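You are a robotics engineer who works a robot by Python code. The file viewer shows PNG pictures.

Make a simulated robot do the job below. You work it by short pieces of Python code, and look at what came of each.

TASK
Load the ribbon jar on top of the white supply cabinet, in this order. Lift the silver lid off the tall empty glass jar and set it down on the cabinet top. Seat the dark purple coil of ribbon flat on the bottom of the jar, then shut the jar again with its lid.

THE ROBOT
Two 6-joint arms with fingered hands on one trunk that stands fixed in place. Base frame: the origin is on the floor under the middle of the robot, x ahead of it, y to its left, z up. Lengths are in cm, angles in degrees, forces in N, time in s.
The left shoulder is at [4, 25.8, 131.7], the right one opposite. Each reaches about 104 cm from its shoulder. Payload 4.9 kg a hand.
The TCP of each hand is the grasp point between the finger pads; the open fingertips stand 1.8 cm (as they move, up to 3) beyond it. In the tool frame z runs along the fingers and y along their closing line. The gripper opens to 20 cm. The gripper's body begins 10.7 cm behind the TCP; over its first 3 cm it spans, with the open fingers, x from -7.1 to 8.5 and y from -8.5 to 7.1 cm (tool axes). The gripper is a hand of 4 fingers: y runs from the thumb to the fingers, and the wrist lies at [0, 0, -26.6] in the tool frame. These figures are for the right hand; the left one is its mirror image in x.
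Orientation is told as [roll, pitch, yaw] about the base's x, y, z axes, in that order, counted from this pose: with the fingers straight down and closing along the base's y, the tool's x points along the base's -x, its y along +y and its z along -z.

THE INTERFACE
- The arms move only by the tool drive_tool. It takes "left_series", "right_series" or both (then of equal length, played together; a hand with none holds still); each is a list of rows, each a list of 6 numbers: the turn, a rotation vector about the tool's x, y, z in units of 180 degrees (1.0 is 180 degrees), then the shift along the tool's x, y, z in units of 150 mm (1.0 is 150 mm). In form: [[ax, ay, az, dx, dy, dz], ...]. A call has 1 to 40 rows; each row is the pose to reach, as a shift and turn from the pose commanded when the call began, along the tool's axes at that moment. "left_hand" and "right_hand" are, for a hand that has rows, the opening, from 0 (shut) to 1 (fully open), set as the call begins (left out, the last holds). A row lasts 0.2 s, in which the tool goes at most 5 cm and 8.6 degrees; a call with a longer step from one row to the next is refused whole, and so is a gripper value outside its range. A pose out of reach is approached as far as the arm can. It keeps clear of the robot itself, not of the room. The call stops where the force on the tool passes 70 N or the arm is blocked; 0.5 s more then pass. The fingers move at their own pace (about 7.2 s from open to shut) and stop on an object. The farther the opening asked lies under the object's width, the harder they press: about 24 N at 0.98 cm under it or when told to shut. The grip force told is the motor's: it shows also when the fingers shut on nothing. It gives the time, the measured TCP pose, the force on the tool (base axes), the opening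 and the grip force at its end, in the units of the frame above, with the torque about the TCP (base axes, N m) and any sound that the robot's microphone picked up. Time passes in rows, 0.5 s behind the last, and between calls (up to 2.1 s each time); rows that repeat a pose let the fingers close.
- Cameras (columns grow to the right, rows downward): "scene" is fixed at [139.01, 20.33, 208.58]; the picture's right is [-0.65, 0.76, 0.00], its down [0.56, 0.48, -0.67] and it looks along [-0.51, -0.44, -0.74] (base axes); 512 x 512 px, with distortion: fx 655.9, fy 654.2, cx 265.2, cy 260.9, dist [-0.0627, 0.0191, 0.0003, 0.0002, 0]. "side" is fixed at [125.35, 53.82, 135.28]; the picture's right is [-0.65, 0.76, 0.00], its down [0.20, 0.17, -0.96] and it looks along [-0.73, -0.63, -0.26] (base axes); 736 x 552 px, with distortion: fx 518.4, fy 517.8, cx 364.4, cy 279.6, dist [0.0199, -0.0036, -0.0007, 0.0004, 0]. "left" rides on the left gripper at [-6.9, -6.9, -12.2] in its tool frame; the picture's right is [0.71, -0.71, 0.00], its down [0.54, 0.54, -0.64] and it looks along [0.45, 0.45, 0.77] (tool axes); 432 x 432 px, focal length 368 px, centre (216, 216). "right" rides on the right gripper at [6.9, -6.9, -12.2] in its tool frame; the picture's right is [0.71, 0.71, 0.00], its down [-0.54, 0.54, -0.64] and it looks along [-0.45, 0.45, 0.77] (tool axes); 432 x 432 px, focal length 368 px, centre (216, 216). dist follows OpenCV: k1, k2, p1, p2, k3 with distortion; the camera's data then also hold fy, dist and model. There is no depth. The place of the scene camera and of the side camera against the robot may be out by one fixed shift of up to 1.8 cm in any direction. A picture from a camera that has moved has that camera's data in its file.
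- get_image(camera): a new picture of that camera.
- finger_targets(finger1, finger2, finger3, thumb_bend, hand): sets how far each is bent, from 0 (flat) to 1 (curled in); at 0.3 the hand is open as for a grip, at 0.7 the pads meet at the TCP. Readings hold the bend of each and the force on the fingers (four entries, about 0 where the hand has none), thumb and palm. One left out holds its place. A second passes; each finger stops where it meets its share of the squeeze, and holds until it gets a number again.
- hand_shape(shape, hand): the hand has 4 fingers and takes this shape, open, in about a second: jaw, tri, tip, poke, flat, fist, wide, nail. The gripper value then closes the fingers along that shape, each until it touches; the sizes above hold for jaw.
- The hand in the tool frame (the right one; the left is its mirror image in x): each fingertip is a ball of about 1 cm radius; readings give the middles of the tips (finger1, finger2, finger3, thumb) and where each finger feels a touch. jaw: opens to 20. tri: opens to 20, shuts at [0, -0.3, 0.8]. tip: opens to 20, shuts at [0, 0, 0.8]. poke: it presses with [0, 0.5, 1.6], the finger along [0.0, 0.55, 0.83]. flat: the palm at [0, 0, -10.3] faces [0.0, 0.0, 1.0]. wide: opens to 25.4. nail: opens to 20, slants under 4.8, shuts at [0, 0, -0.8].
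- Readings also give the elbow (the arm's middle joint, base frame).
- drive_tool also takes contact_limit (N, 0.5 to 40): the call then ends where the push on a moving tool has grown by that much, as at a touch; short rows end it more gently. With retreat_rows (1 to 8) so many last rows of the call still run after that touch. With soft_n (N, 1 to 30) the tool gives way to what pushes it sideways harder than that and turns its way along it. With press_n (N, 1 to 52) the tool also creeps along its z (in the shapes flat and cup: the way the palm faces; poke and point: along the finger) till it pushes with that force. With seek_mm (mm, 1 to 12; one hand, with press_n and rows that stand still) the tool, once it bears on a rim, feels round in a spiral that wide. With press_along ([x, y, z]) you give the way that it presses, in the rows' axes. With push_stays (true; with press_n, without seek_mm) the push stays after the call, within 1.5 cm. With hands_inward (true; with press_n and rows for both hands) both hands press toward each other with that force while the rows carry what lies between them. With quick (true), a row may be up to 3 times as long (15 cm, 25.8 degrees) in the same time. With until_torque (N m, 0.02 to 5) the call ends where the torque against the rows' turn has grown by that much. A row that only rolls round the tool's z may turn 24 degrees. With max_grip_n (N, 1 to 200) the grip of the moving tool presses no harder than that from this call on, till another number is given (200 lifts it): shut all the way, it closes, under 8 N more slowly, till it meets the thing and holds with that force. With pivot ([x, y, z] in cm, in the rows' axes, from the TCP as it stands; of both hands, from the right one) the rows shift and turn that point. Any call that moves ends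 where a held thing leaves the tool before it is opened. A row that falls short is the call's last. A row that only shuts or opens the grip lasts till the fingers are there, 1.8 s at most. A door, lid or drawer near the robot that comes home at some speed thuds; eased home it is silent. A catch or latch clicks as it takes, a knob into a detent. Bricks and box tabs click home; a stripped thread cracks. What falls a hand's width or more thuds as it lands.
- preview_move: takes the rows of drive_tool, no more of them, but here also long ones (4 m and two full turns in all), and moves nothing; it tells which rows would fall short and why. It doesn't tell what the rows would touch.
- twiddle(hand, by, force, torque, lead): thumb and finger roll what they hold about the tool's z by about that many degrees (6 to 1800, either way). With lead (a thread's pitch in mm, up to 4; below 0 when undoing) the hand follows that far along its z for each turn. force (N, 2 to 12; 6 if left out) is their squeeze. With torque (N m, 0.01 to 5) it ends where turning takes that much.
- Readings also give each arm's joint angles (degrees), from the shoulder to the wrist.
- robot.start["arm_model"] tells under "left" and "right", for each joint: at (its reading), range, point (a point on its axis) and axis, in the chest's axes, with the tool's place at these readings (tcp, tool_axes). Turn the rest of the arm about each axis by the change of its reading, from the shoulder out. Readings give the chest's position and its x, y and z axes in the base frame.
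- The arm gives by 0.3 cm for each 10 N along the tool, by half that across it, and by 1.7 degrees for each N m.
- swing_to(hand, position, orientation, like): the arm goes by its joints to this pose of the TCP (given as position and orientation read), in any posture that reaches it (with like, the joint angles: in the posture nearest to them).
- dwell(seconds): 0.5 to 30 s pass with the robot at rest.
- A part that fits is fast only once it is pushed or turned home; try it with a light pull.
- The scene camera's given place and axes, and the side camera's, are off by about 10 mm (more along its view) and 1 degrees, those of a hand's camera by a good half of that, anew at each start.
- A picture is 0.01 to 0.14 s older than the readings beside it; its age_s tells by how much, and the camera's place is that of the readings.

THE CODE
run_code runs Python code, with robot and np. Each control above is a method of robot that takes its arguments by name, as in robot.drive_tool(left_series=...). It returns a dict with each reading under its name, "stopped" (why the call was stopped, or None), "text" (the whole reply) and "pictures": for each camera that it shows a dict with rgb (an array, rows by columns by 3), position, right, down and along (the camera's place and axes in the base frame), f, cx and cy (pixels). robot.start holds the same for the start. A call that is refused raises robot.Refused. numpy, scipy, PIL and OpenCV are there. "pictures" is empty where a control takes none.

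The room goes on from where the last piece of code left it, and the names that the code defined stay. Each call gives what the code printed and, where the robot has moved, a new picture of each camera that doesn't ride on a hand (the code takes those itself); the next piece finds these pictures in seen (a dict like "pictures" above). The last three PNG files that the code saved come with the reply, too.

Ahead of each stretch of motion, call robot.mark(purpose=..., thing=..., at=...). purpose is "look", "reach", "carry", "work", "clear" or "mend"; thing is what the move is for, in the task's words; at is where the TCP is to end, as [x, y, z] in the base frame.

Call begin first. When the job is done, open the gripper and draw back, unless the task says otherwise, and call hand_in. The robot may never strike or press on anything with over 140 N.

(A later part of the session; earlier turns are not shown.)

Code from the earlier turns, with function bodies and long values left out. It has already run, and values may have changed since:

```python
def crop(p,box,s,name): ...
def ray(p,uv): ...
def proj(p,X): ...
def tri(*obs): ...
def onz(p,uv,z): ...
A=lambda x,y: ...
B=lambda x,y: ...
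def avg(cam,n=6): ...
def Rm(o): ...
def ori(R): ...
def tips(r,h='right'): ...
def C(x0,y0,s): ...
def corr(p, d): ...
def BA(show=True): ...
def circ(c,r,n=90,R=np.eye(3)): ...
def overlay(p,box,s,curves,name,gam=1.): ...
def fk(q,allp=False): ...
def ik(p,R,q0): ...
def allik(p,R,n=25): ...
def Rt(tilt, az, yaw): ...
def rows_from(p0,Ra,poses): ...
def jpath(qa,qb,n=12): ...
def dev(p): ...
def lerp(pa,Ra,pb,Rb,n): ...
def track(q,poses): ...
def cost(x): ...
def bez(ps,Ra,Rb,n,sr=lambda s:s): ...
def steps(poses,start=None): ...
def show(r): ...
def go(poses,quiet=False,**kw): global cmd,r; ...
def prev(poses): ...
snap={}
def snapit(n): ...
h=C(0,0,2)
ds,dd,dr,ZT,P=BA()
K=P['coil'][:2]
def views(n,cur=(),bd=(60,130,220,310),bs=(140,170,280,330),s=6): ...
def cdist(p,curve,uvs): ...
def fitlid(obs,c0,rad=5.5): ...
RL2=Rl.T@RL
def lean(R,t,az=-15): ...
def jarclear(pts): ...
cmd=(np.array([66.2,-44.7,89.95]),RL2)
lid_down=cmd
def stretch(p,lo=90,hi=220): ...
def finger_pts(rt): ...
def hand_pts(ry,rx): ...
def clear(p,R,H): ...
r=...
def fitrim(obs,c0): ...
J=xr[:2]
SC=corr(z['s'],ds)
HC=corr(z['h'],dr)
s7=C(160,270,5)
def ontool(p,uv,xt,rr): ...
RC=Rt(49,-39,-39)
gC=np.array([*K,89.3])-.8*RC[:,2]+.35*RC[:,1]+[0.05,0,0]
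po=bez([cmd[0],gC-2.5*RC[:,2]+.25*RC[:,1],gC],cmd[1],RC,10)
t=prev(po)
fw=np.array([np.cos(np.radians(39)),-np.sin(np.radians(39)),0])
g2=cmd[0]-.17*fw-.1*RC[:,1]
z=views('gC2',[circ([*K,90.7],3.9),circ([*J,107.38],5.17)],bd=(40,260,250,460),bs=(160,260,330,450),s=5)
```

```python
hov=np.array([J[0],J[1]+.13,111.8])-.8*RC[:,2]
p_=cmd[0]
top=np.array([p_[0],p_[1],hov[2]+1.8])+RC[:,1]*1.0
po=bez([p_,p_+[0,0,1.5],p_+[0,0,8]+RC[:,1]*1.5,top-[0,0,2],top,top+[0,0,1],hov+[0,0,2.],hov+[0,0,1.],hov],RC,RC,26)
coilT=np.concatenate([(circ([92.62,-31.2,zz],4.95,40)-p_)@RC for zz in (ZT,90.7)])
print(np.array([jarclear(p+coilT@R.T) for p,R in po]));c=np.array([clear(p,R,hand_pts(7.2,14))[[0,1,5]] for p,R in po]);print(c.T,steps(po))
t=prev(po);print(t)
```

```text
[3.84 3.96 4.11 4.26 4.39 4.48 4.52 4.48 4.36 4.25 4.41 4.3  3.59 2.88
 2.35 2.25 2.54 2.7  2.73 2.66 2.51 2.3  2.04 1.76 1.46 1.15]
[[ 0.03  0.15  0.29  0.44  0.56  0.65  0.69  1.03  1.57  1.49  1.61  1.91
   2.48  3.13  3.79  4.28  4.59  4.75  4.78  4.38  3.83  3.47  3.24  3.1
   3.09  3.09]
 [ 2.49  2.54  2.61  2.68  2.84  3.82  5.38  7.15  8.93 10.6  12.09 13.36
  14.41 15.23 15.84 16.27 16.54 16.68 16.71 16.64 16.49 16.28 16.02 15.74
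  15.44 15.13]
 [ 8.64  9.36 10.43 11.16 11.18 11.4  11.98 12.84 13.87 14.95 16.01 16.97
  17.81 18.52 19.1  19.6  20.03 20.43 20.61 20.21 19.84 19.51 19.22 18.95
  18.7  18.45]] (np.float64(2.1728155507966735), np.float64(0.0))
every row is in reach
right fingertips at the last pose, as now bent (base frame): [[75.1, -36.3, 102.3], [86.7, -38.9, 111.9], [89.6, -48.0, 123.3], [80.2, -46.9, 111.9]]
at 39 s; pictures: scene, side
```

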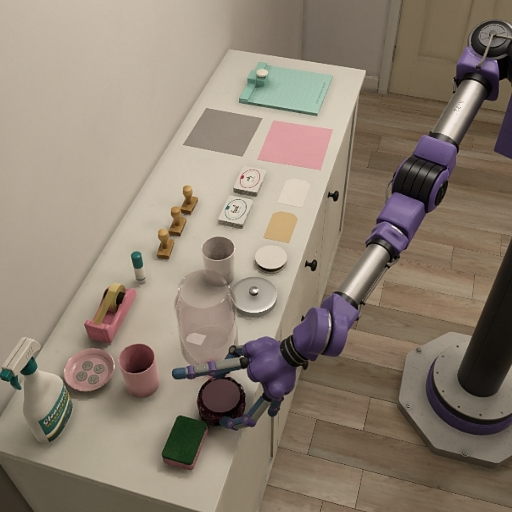

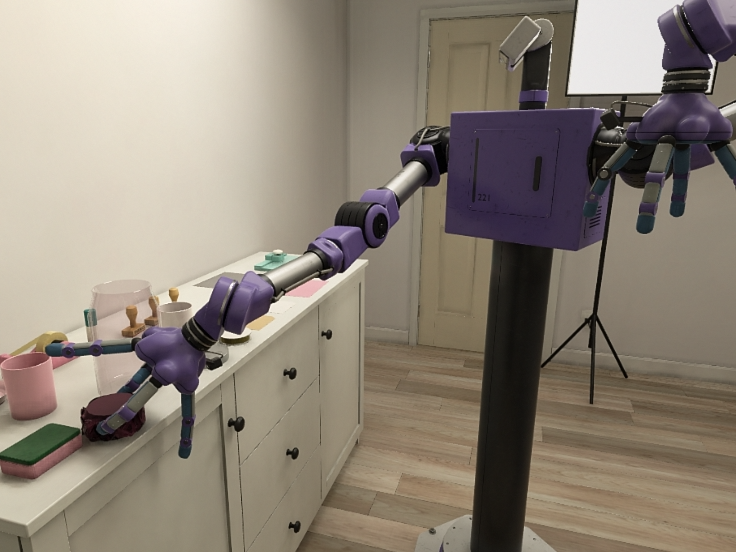

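```python
robot.mark(purpose='carry',thing='dark purple coil of ribbon',at=list(map(float,hov-[0,0,3.1])))
go(po)
print(tips(r))
z=views('hov',[circ([*J,113.25],3.9),circ([*J,107.38],5.17),circ([*J,107.38],4.8)],bd=(60,220,200,330),bs=(150,225,270,335),s=8)
```

```text
stopped: None
t: 44.7
right_position: [82.87, -42.46, 112.44]
right_orientation: [-0.2, -49.0, -38.8]
right_force: [-0.4, -0.2, -0.6]
right_torque: [0.01, -0.01, 0.01]
right_opening: 8.34
right_grasp_force: 8.1
right_shape: tip
right_bend: [0.25, 0.53, 0.16, 0.54]
right_finger forces: [0.0, 7.5, 0.0, 0.1, 7.5, 0.0]
right_fingertips: [[11.73, -0.02, 0.61], [0.04, 5.26, 0.78], [-12.78, -0.05, 0.1], [0.04, -5.08, 0.81]]
right_touch: [-, [-0.05, 4.58, 0.77], -, [-0.04, -4.16, 0.87]]
right_joint angles: [47.0, 4.9, 0.0, 79.6, 8.3, -102.7, -28.4]
right_elbow: [33.35, -29.0, 108.69]
right joints allow a turn about the tool's z of: [200.0, -140.0]
err [-0.05  0.09  0.12] [-0.1   0.08  0.05]
[[ 77.22 -37.94 103.19]
 [ 86.61 -38.72 111.89]
 [ 89.43 -47.8  122.02]
 [ 80.13 -46.78 111.89]]
at 45 s; pictures: scene, side, a.png, b.png, c.png
```

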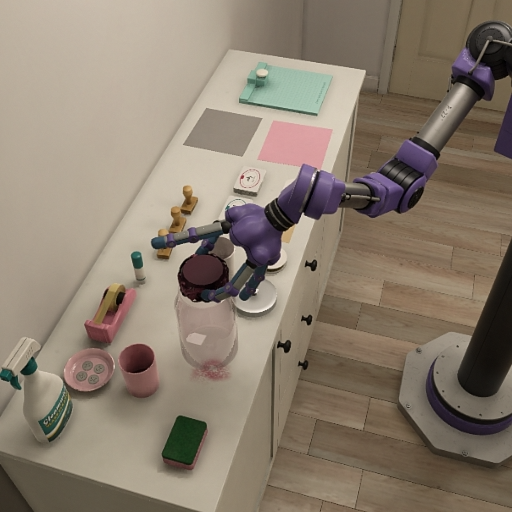

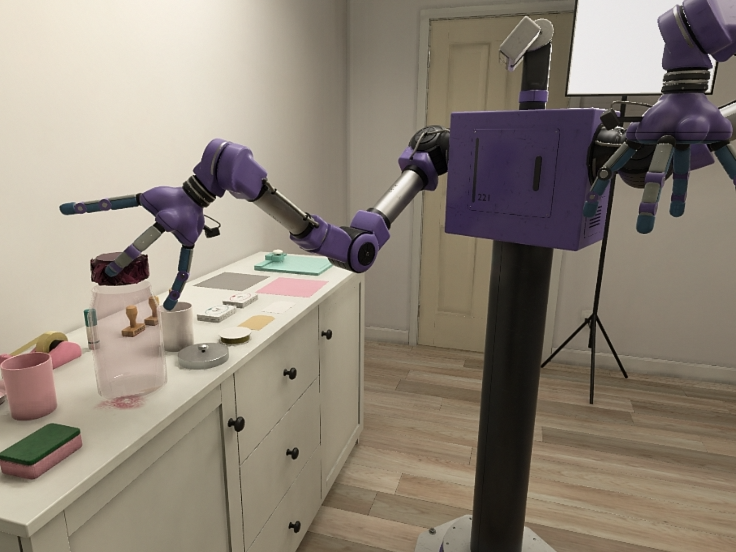

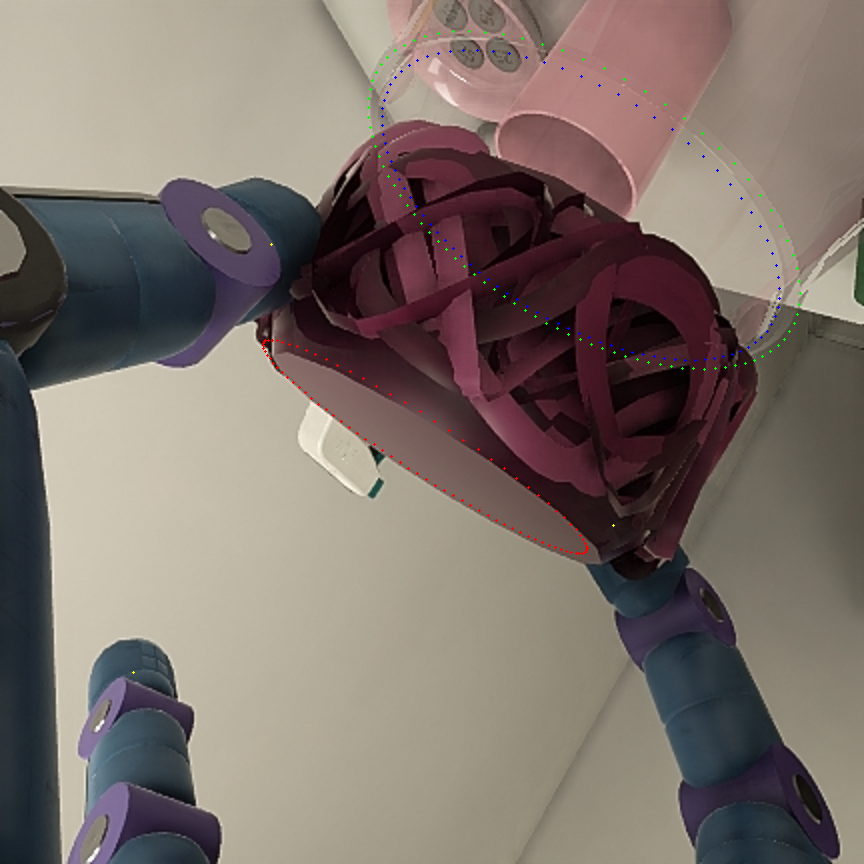

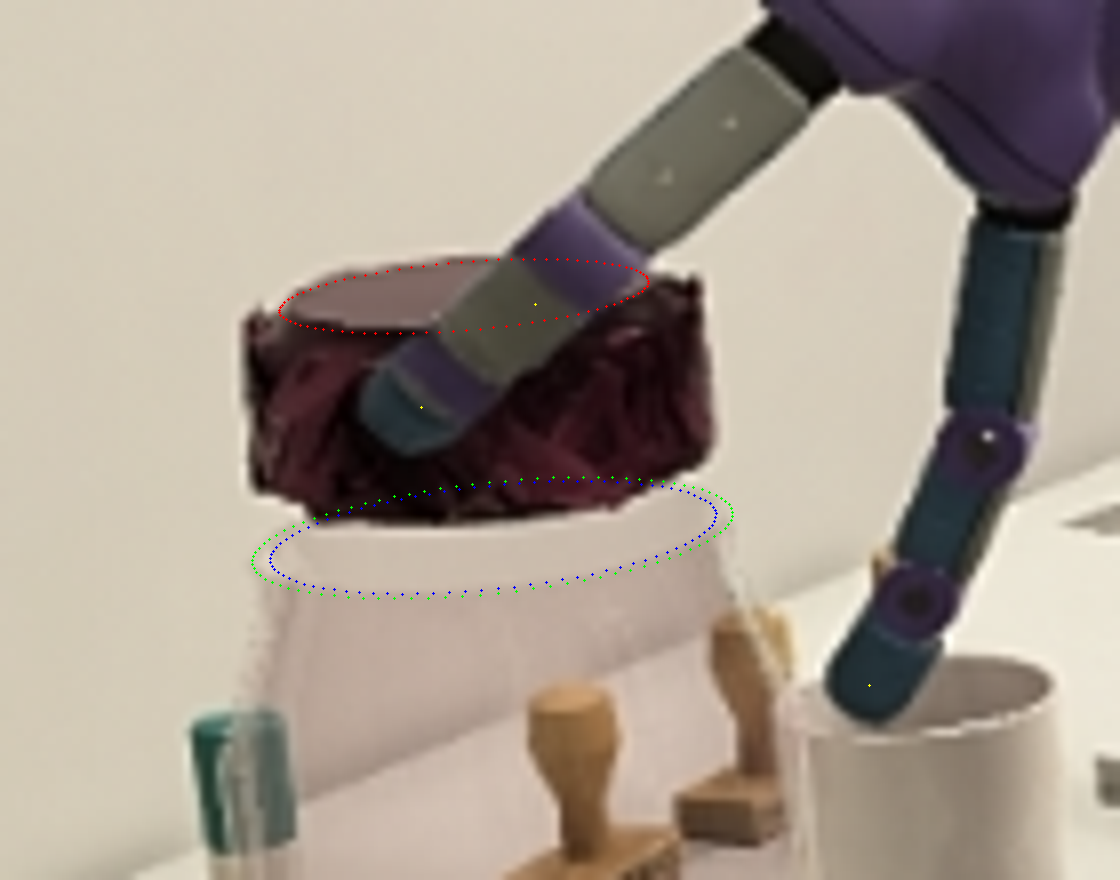

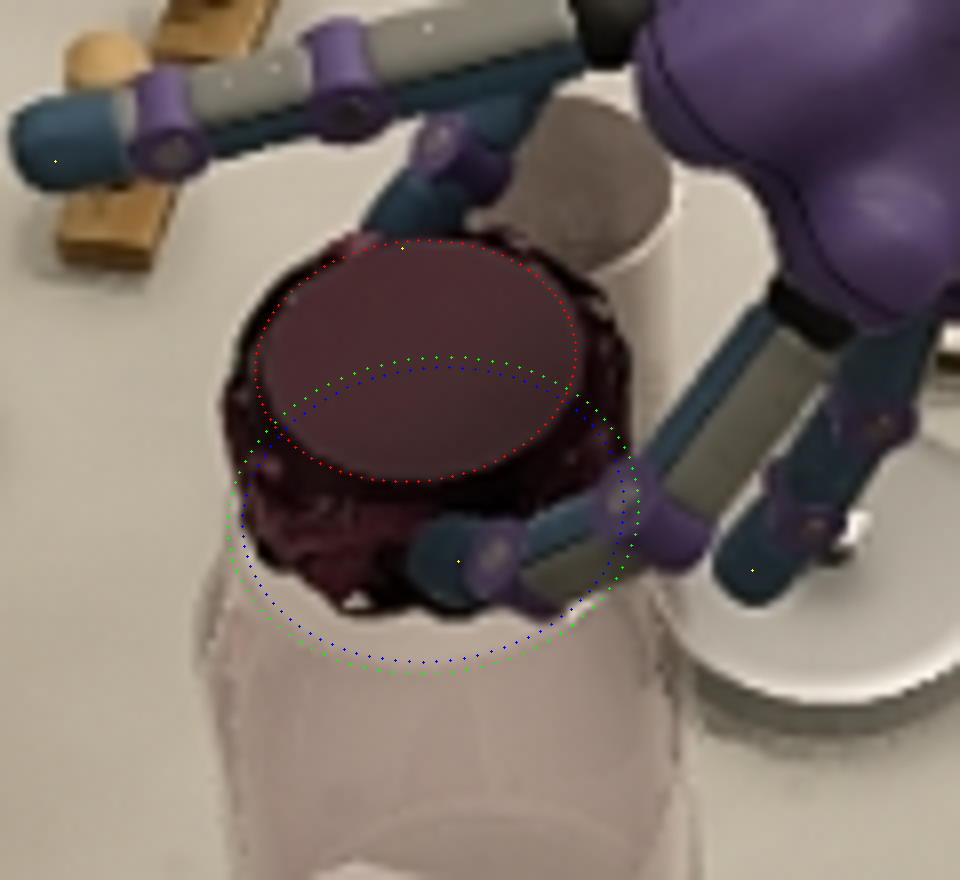

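```python
q_=robot.get_image(camera='side');print({k:v for k,v in q_.items() if k!='pictures'})
z=views('hov2',[circ([*J,113.25],3.9),circ([*J,107.38],5.17),circ([*J,103],6.28)],bd=(50,190,200,330),bs=(150,225,270,335),s=7)
```

```text
{'stopped': None, 'text': 'taken', 'taken': ''}
at 45 s; pictures: a.png, b.png, c.png
```

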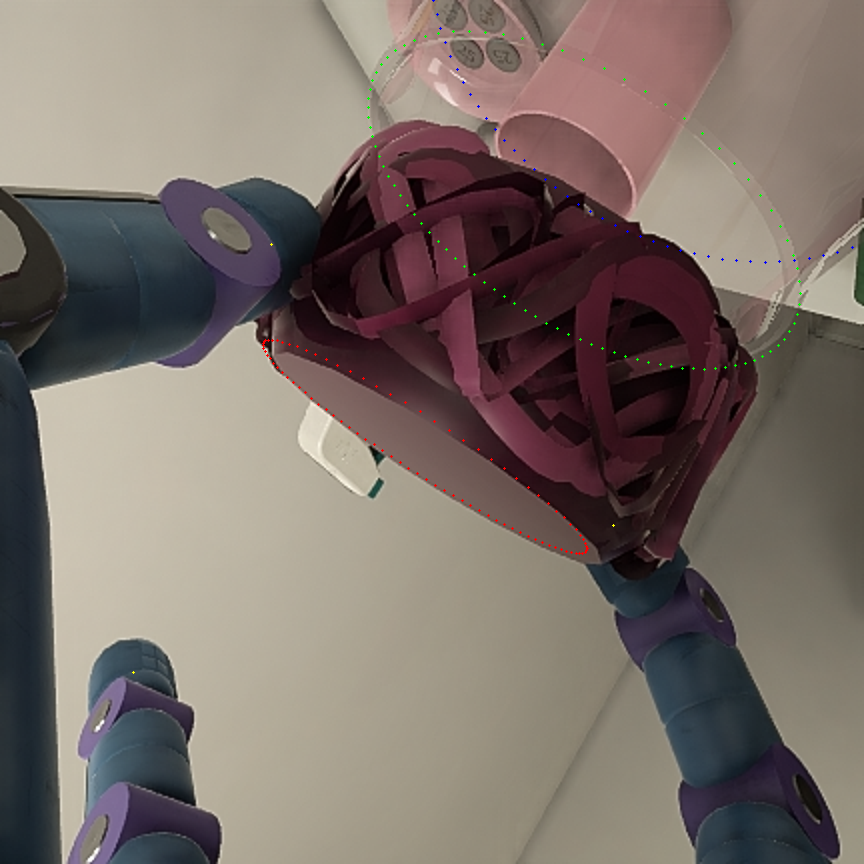

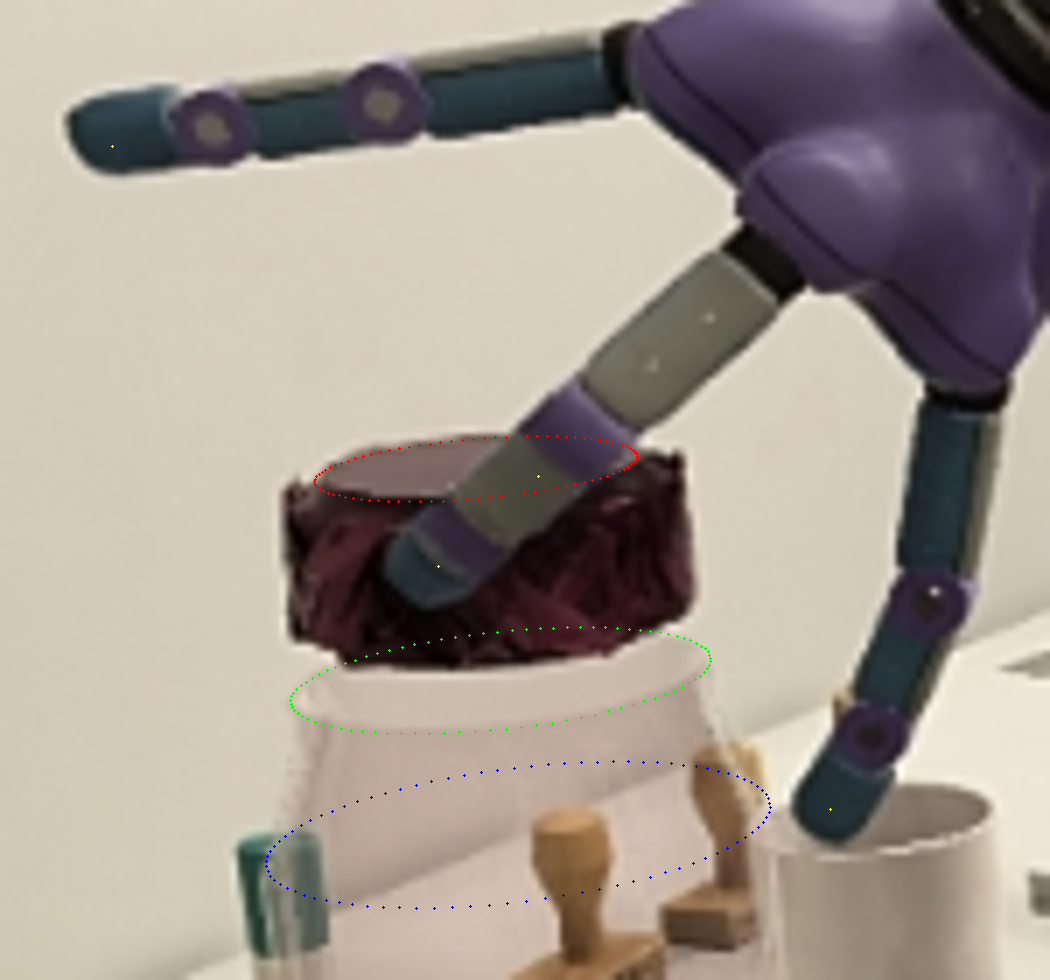

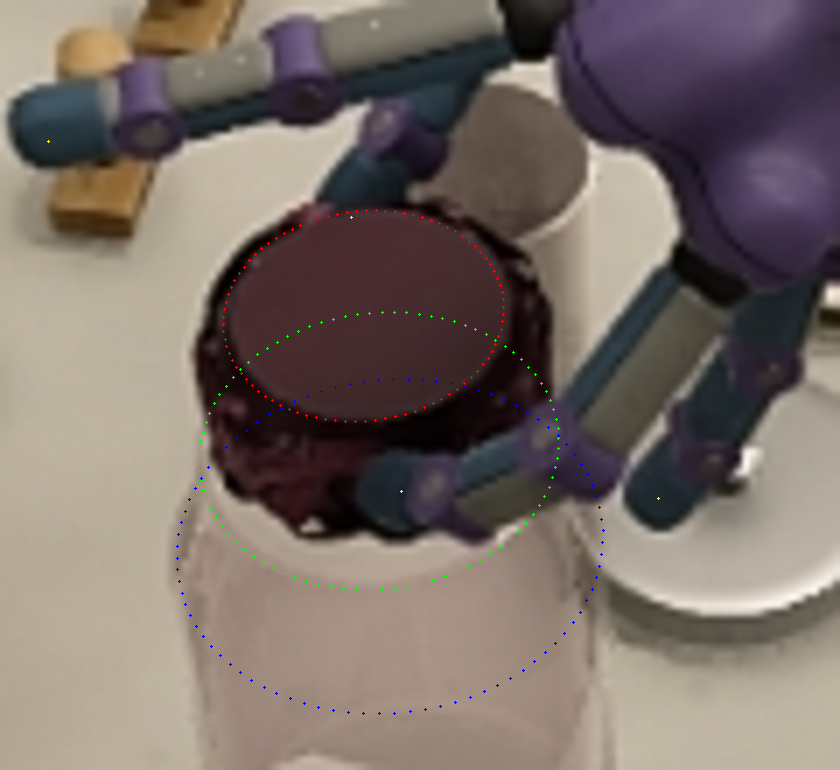

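```python
low=cmd[0]+[-.03,-.05,-3.15]
go(lerp(*cmd,low,RC,8),contact_limit=2.5)
print(tips(r))
z=views('low',[circ([*J,110.1],3.9),circ([*J,107.38],5.17)],bd=(60,220,200,340),bs=(150,225,270,335),s=8)
```

```text
stopped: None
t: 46.6
right_position: [82.92, -42.6, 109.33]
right_orientation: [-0.2, -49.0, -38.8]
right_force: [-0.2, -0.3, 1.0]
right_torque: [-0.02, -0.01, 0.0]
right_opening: 8.29
right_grasp_force: 7.8
right_shape: tip
right_bend: [0.25, 0.53, 0.16, 0.54]
right_finger forces: [0.0, 7.2, 0.1, 0.0, 7.9, 0.1]
right_fingertips: [[11.73, -0.02, 0.61], [0.04, 5.26, 0.78], [-12.78, -0.05, 0.1], [0.04, -5.08, 0.81]]
right_touch: [-, [-0.04, 4.51, 0.79], -, [0.01, -4.28, 0.78]]
right_joint angles: [44.6, 4.8, 0.0, 78.9, 6.5, -99.0, -28.6]
right_elbow: [32.27, -29.12, 107.54]
right joints allow a turn about the tool's z of: [200.0, -140.0]
err [0.03 0.   0.16] [-0.1   0.08  0.05]
[[ 77.27 -38.08 100.08]
 [ 86.66 -38.86 108.78]
 [ 89.48 -47.94 118.91]
 [ 80.18 -46.92 108.78]]
at 47 s; pictures: scene, side, a.png, b.png, c.png
```

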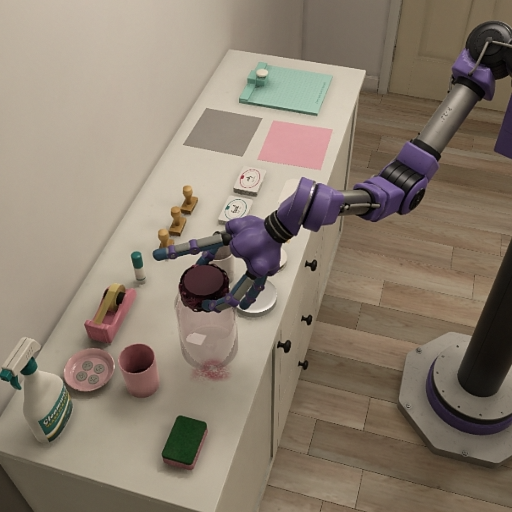

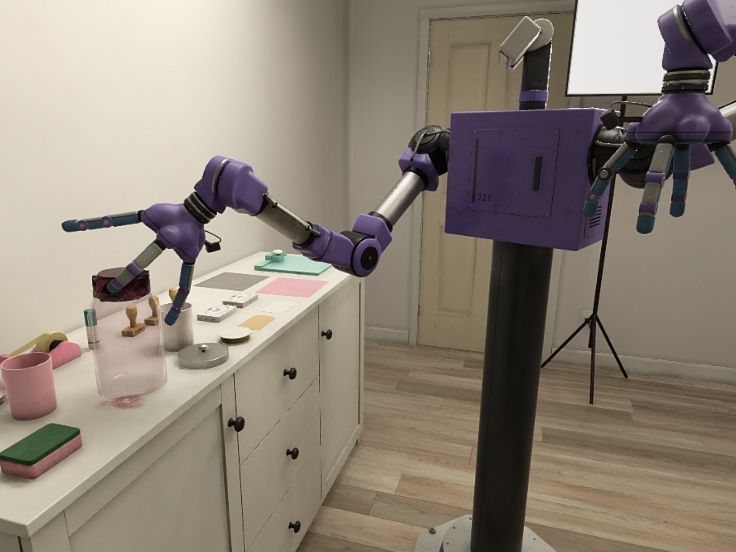

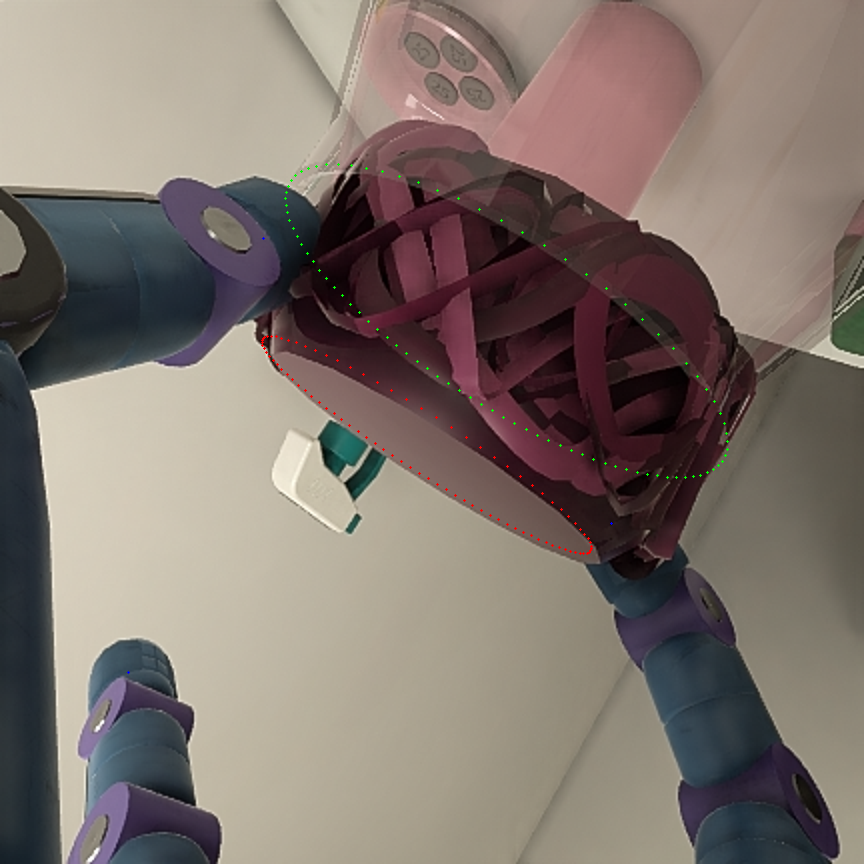

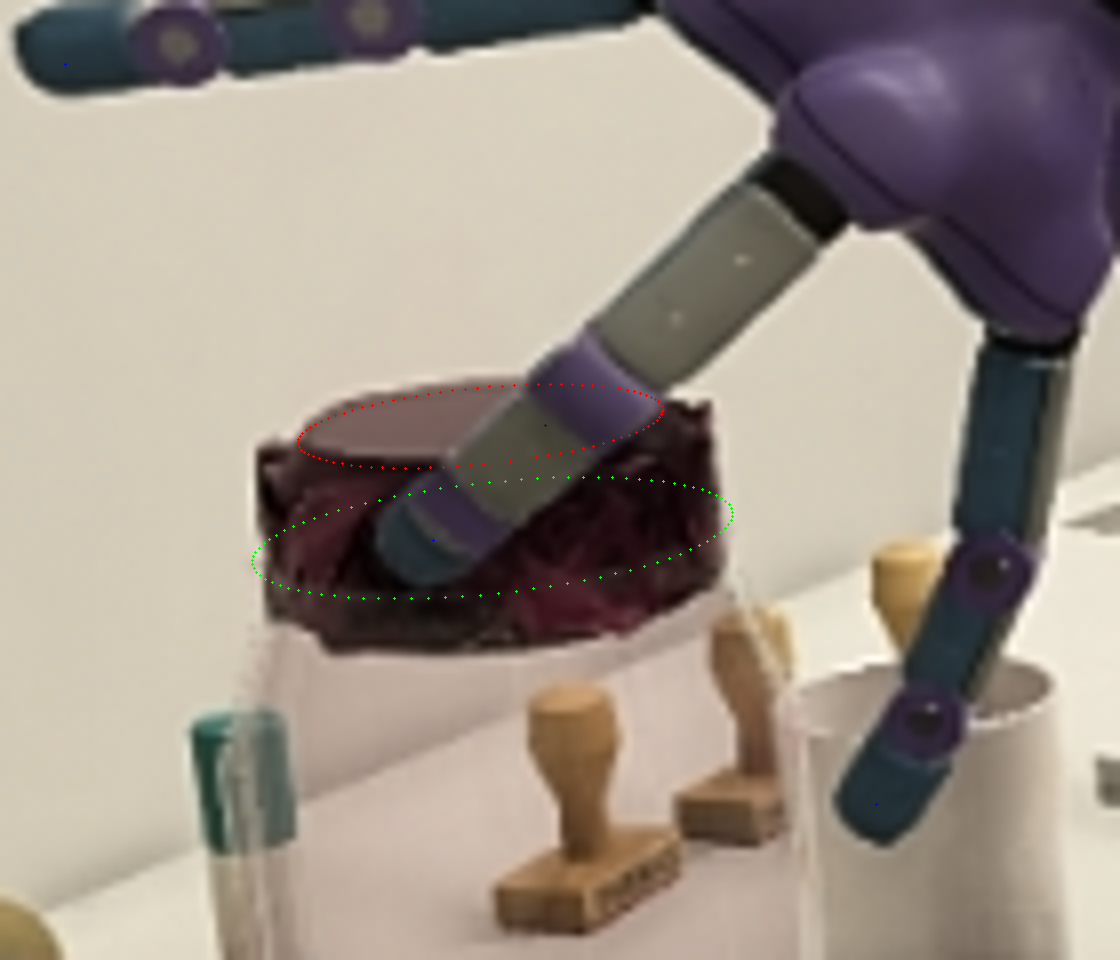

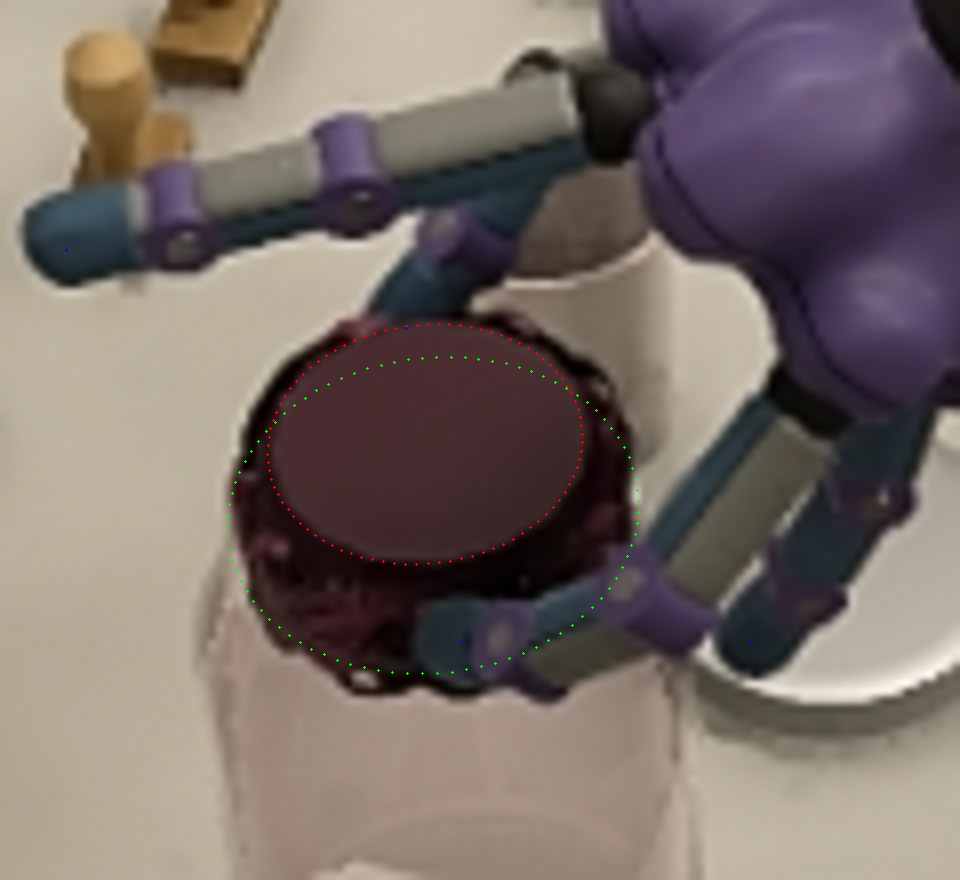

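```python
robot.mark(purpose='clear',thing='dark purple coil of ribbon',at=list(map(float,cmd[0])))
go([cmd]*2,right_hand=0.56)
print(tips(r))
z=views('drop',[circ([*J,91.2],3.9),circ([*J,107.38],5.17)],bd=(60,250,200,420),bs=(150,245,270,385),s=7)
```

```text
stopped: None
t: 48.3
right_position: [82.92, -42.6, 109.32]
right_orientation: [-0.2, -49.0, -38.8]
right_force: [0.2, 0.4, 1.0]
right_mean force: [-0.05, -0.01, -0.11]
right_torque: [0.01, 0.0, -0.01]
right_opening: 11.21
right_grasp_force: 0.1
right_shape: tip
right_bend: [0.0, 0.48, 0.0, 0.48]
right_finger forces: [0.0, 0.1, 0.1, 0.0, 0.0, 0.1]
right_fingertips: [[14.53, -0.01, -1.28], [0.02, 6.59, 0.83], [-14.6, 0.05, -1.35], [-0.05, -6.62, 0.77]]
right_joint angles: [44.5, 4.8, 0.0, 79.0, 6.5, -99.0, -28.6]
right_elbow: [32.27, -29.12, 107.54]
right joints allow a turn about the tool's z of: [200.0, -140.0]
heard: thud
err [0.03 0.   0.15] [-0.1   0.08  0.05]
[[ 74.73 -36.03  99.19]
 [ 87.54 -37.86 108.75]
 [ 89.63 -47.92 121.22]
 [ 79.24 -48.14 108.87]]
at 48 s; pictures: scene, side, a.png, b.png, c.png
```

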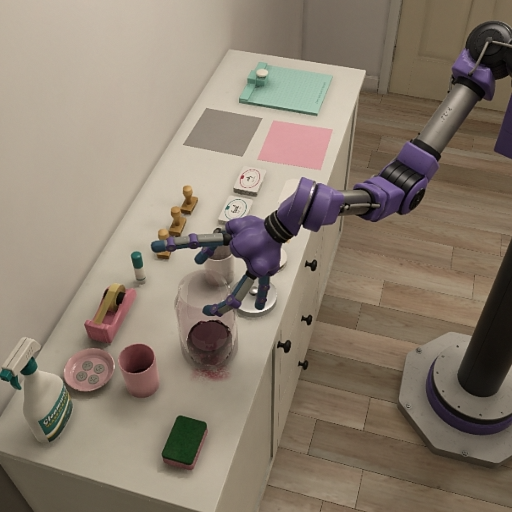

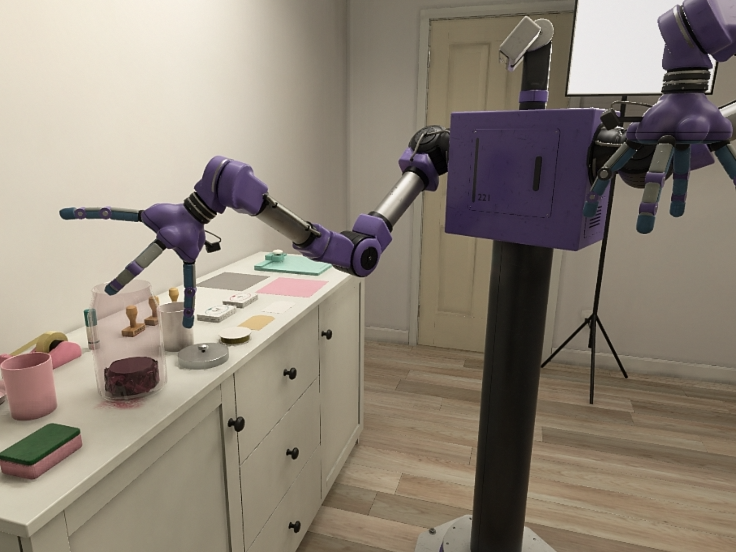

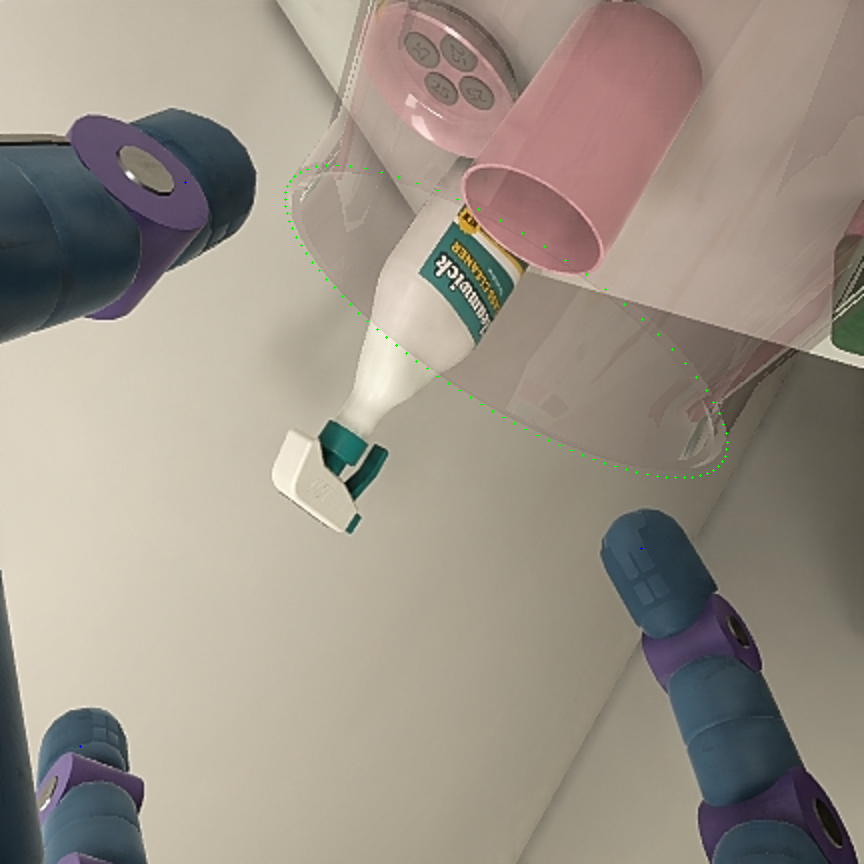

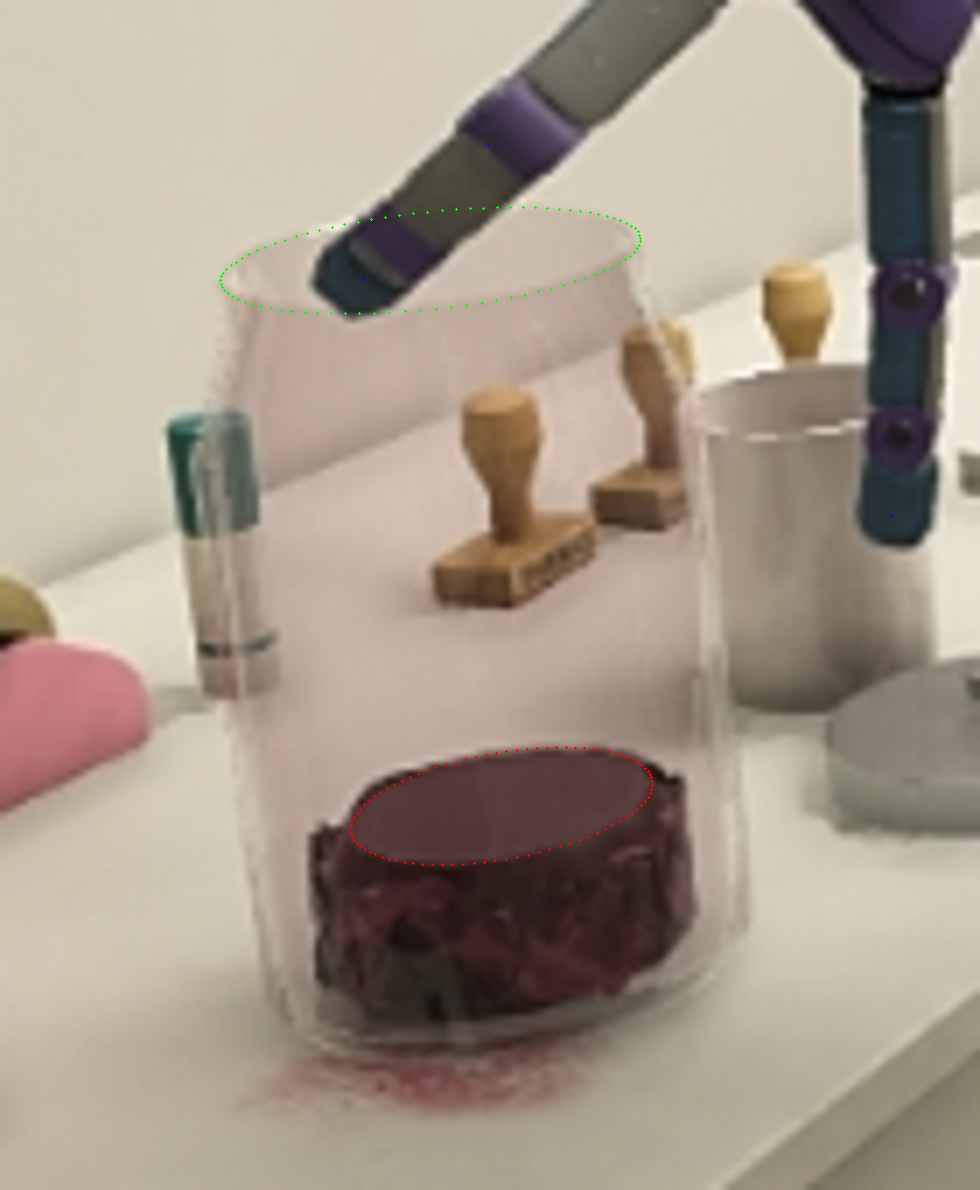

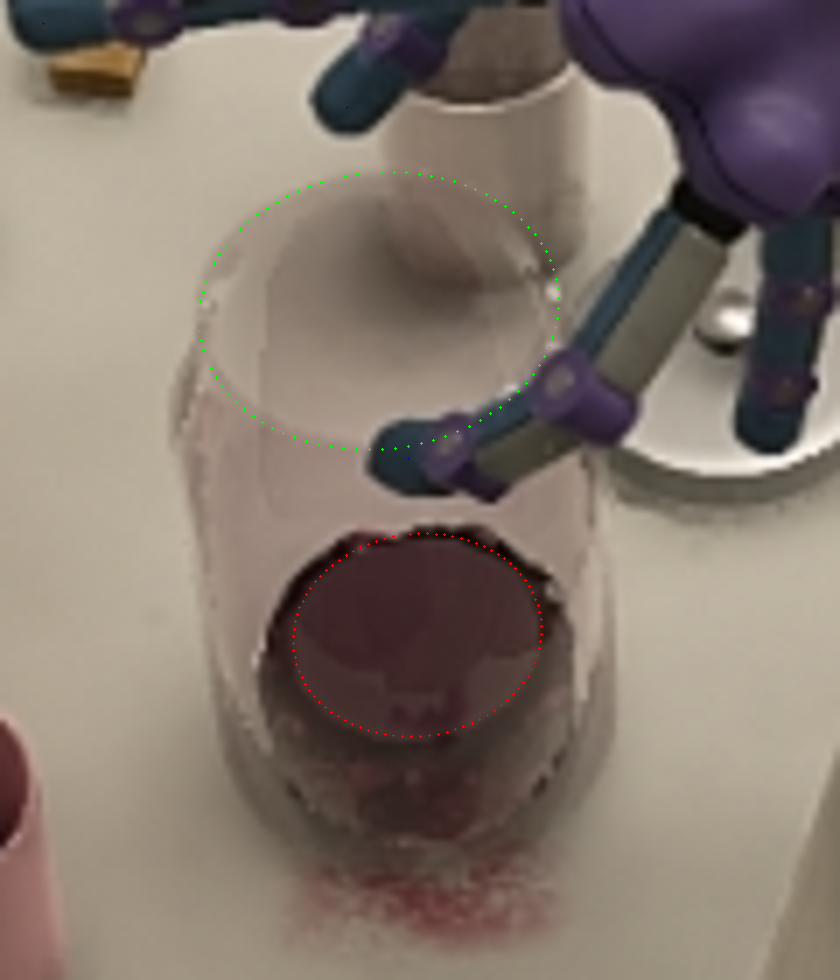

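```python
RL3=Rt(13,-12.3,-57.3)
for tl in (9,10,11,13):
    R=Rt(tl,-12.3,-57.3);print(tl,[ik(np.array([*J,zz])-.8*R[:,2],R,[78,13,0,28,45,-122,0]) for zz in (109,112)])
z=snap['midC'];s8=C(160,210,4);d8=C(60,200,4)
print(onz(corr(z['s'],ds),s8(377,338),ZT+1.6), lid_down[0]+.8*RL2[:,2])
knobT=lid_down[0]+.8*RL2[:,2]
gL=knobT-.8*RL3[:,2]
midL=np.array([75.,-41.5,115.5]);RmL=Rt(38,-27,-48)
B1=bez([cmd[0],cmd[0]+[-1.5,1,4.5],midL],RC,RmL,9,sr=lambda s:s*s)
preL=gL+[0,0,3.5]
B2=bez([midL,[71,-41,116],[66.5,-41,115],[65,-42,110],[65.7,-44,102],preL],RmL,RL3,31,sr=lambda s:s**1.2)
c1=np.array([clear(p,R,hand_pts(7.4,14.6)) for p,R in B1]);print(c1[:,0],clear(midL,RmL,hand_pts(11,11)))
for rate in (.26,.9):
    c2=np.array([clear(p,R,hand_pts(*[max(3.2,11.5-rate*max(0,i-1))]*2)) for i,(p,R) in enumerate(B2)]);print(c2.min(0))
Q,E=track(r['right_joint angles'],B1+B2);print(Q[:,5],E.max(),steps(B1+B2));print(prev(B1+B2))
```

```text
9 [(array([  82.72,   12.41,    0.  ,   20.02,   39.76, -115.13,   -6.46]), np.float64(3.6070219220504394e-11)), (array([  87.59,   12.29,    0.  ,   15.11,   38.59, -114.91,   -6.78]), np.float64(4.54619228319493e-13))]
10 [(array([  79.48,   12.56,    0.  ,   26.09,   42.  , -117.94,   -4.69]), np.float64(1.0248632125067331e-12)), (array([  83.11,   12.45,    0.  ,   23.55,   42.08, -119.47,   -4.03]), np.float64(1.6357439220858416e-13))]
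11 [(array([  77.13,   12.69,    0.  ,   30.44,   43.43, -119.53,   -3.57]), np.float64(6.215438559398323e-11)), (array([  80.45,   12.59,    0.  ,   28.52,   43.89, -121.57,   -2.62]), np.float64(8.492213314130415e-14))]
13 [(array([  73.46,   12.94,    0.  ,   37.15,   45.24, -121.24,   -2.17]), np.float64(1.2548985667807078e-11)), (array([  76.53,   12.84,    0.  ,   35.76,   46.09, -123.76,   -0.93]), np.float64(3.5040556363403926e-13))]
[ 66.17 -44.93  87.65] [ 66.29 -44.7   89.15]
[1.92 2.6  3.34 4.12 4.92 5.72 6.52 7.31 8.12] [ 9.44 21.3  23.96 15.44 19.59 26.51]
[ 5.64  4.77 18.97  2.33  2.32 25.  ]
[ 6.14  4.89 19.5   2.62  2.45 25.41]
[-100.76 -103.08 -105.84 -109.03 -112.67 -116.76 -121.29 -126.21 -131.42
 -133.36 -135.47 -137.63 -139.82 -141.99 -144.12 -146.18 -148.14 -149.97
 -151.63 -153.08 -154.27 -155.17 -155.73 -155.94 -155.79 -155.29 -154.47
 -153.38 -152.05 -150.53 -148.87 -147.1  -145.26 -143.36 -141.43 -139.49
 -137.56 -135.64 -133.74 -131.87] 1.2998946062813615e-10 (np.float64(1.4283998413844785), np.float64(3.8545212911801463))
every row is in reach
right fingertips at the last pose, as now bent (base frame): [[58.2, -32.4, 92.5], [71.7, -41.2, 93.8], [73.4, -56.9, 97.1], [60.8, -48.4, 91.7]]
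at 48 s; pictures: scene, side
```

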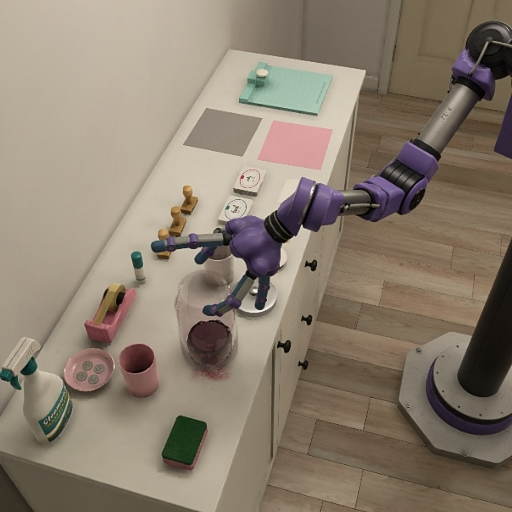

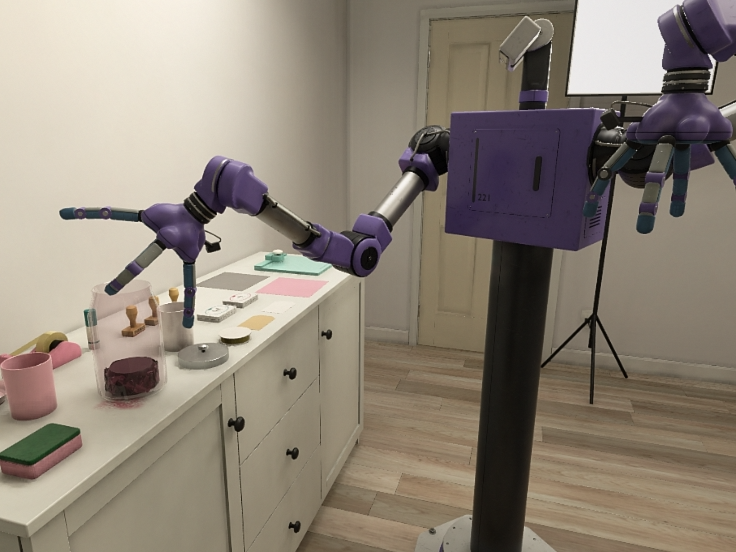

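```python
B2=bez([midL,[71,-41,116],[66.5,-40,115],[65,-40.5,110],[65.5,-42.5,101],preL],RmL,RL3,31,sr=lambda s:s**1.2)
for rate in (.22,.26,.9):
    c2=np.array([clear(p,R,hand_pts(*[max(3.2,11.5-rate*max(0,i-1))]*2)) for i,(p,R) in enumerate(B2)]);print(c2.min(0))
t=prev(B1+B2);print(t)
if t.startswith('every'):
    robot.mark(purpose='clear',thing='tall glass jar',at=list(map(float,midL)))
    go(B1,quiet=True,max_grip_n=14)
    if not r['stopped']:
        robot.mark(purpose='reach',thing='silver lid',at=list(map(float,gL)))
        r=robot.hand_shape(shape='jaw',hand='right');print(r['right_fingertips'])
        go(B2,right_hand=0.16)
        LP=np.array([66.2,-44.88])
        z=views('preL',[circ([*LP,87.65],5.5),circ([*LP,89.05],1.15,30),circ([*J,107.38],5.17)],bd=(80,260,260,400),bs=(170,220,310,340),s=6)
```

```text
[ 5.03  4.59 18.15  1.88  2.14 24.38]
[ 5.72  4.77 18.97  2.33  2.32 25.  ]
[ 6.14  4.89 19.5   2.62  2.45 25.41]
every row is in reach
right fingertips at the last pose, as now bent (base frame): [[58.2, -32.4, 92.5], [71.7, -41.2, 93.8], [73.4, -56.9, 97.1], [60.8, -48.4, 91.7]]
err [-0.08 -0.13  0.22] [-0.14 -0.17  0.01]
[[10.92, 0.03, 0.78], [0.03, 10.95, 0.92], [-11.02, -0.01, 0.85], [0.06, -10.72, 0.86]]
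stopped: None
t: 58.4
right_position: [66.08, -44.62, 93.38]
right_orientation: [9.1, -9.1, -58.0]
right_force: [0.8, 0.6, -0.8]
right_torque: [0.0, 0.02, -0.02]
right_opening: 3.26
right_grasp_force: 0.1
right_shape: jaw
right_bend: [0.64, 0.64, 0.64, 0.63]
right_finger forces: [0.0, 0.1, 0.0, 0.0, 0.0, 0.0]
right_fingertips: [[2.6, 0.01, 0.81], [-0.1, 2.59, 0.84], [-2.55, -0.08, 0.86], [-0.02, -2.55, 0.78]]
right_joint angles: [29.4, 24.6, 0.0, 87.7, 69.8, -132.1, 13.7]
right_elbow: [23.42, -41.33, 103.45]
right joints allow a turn about the tool's z of: [150.0, -180.0]
err [-0.03  0.05 -0.05] [-0.05  0.17  0.02]
at 58 s; pictures: scene, side, a.png, b.png, c.png
```

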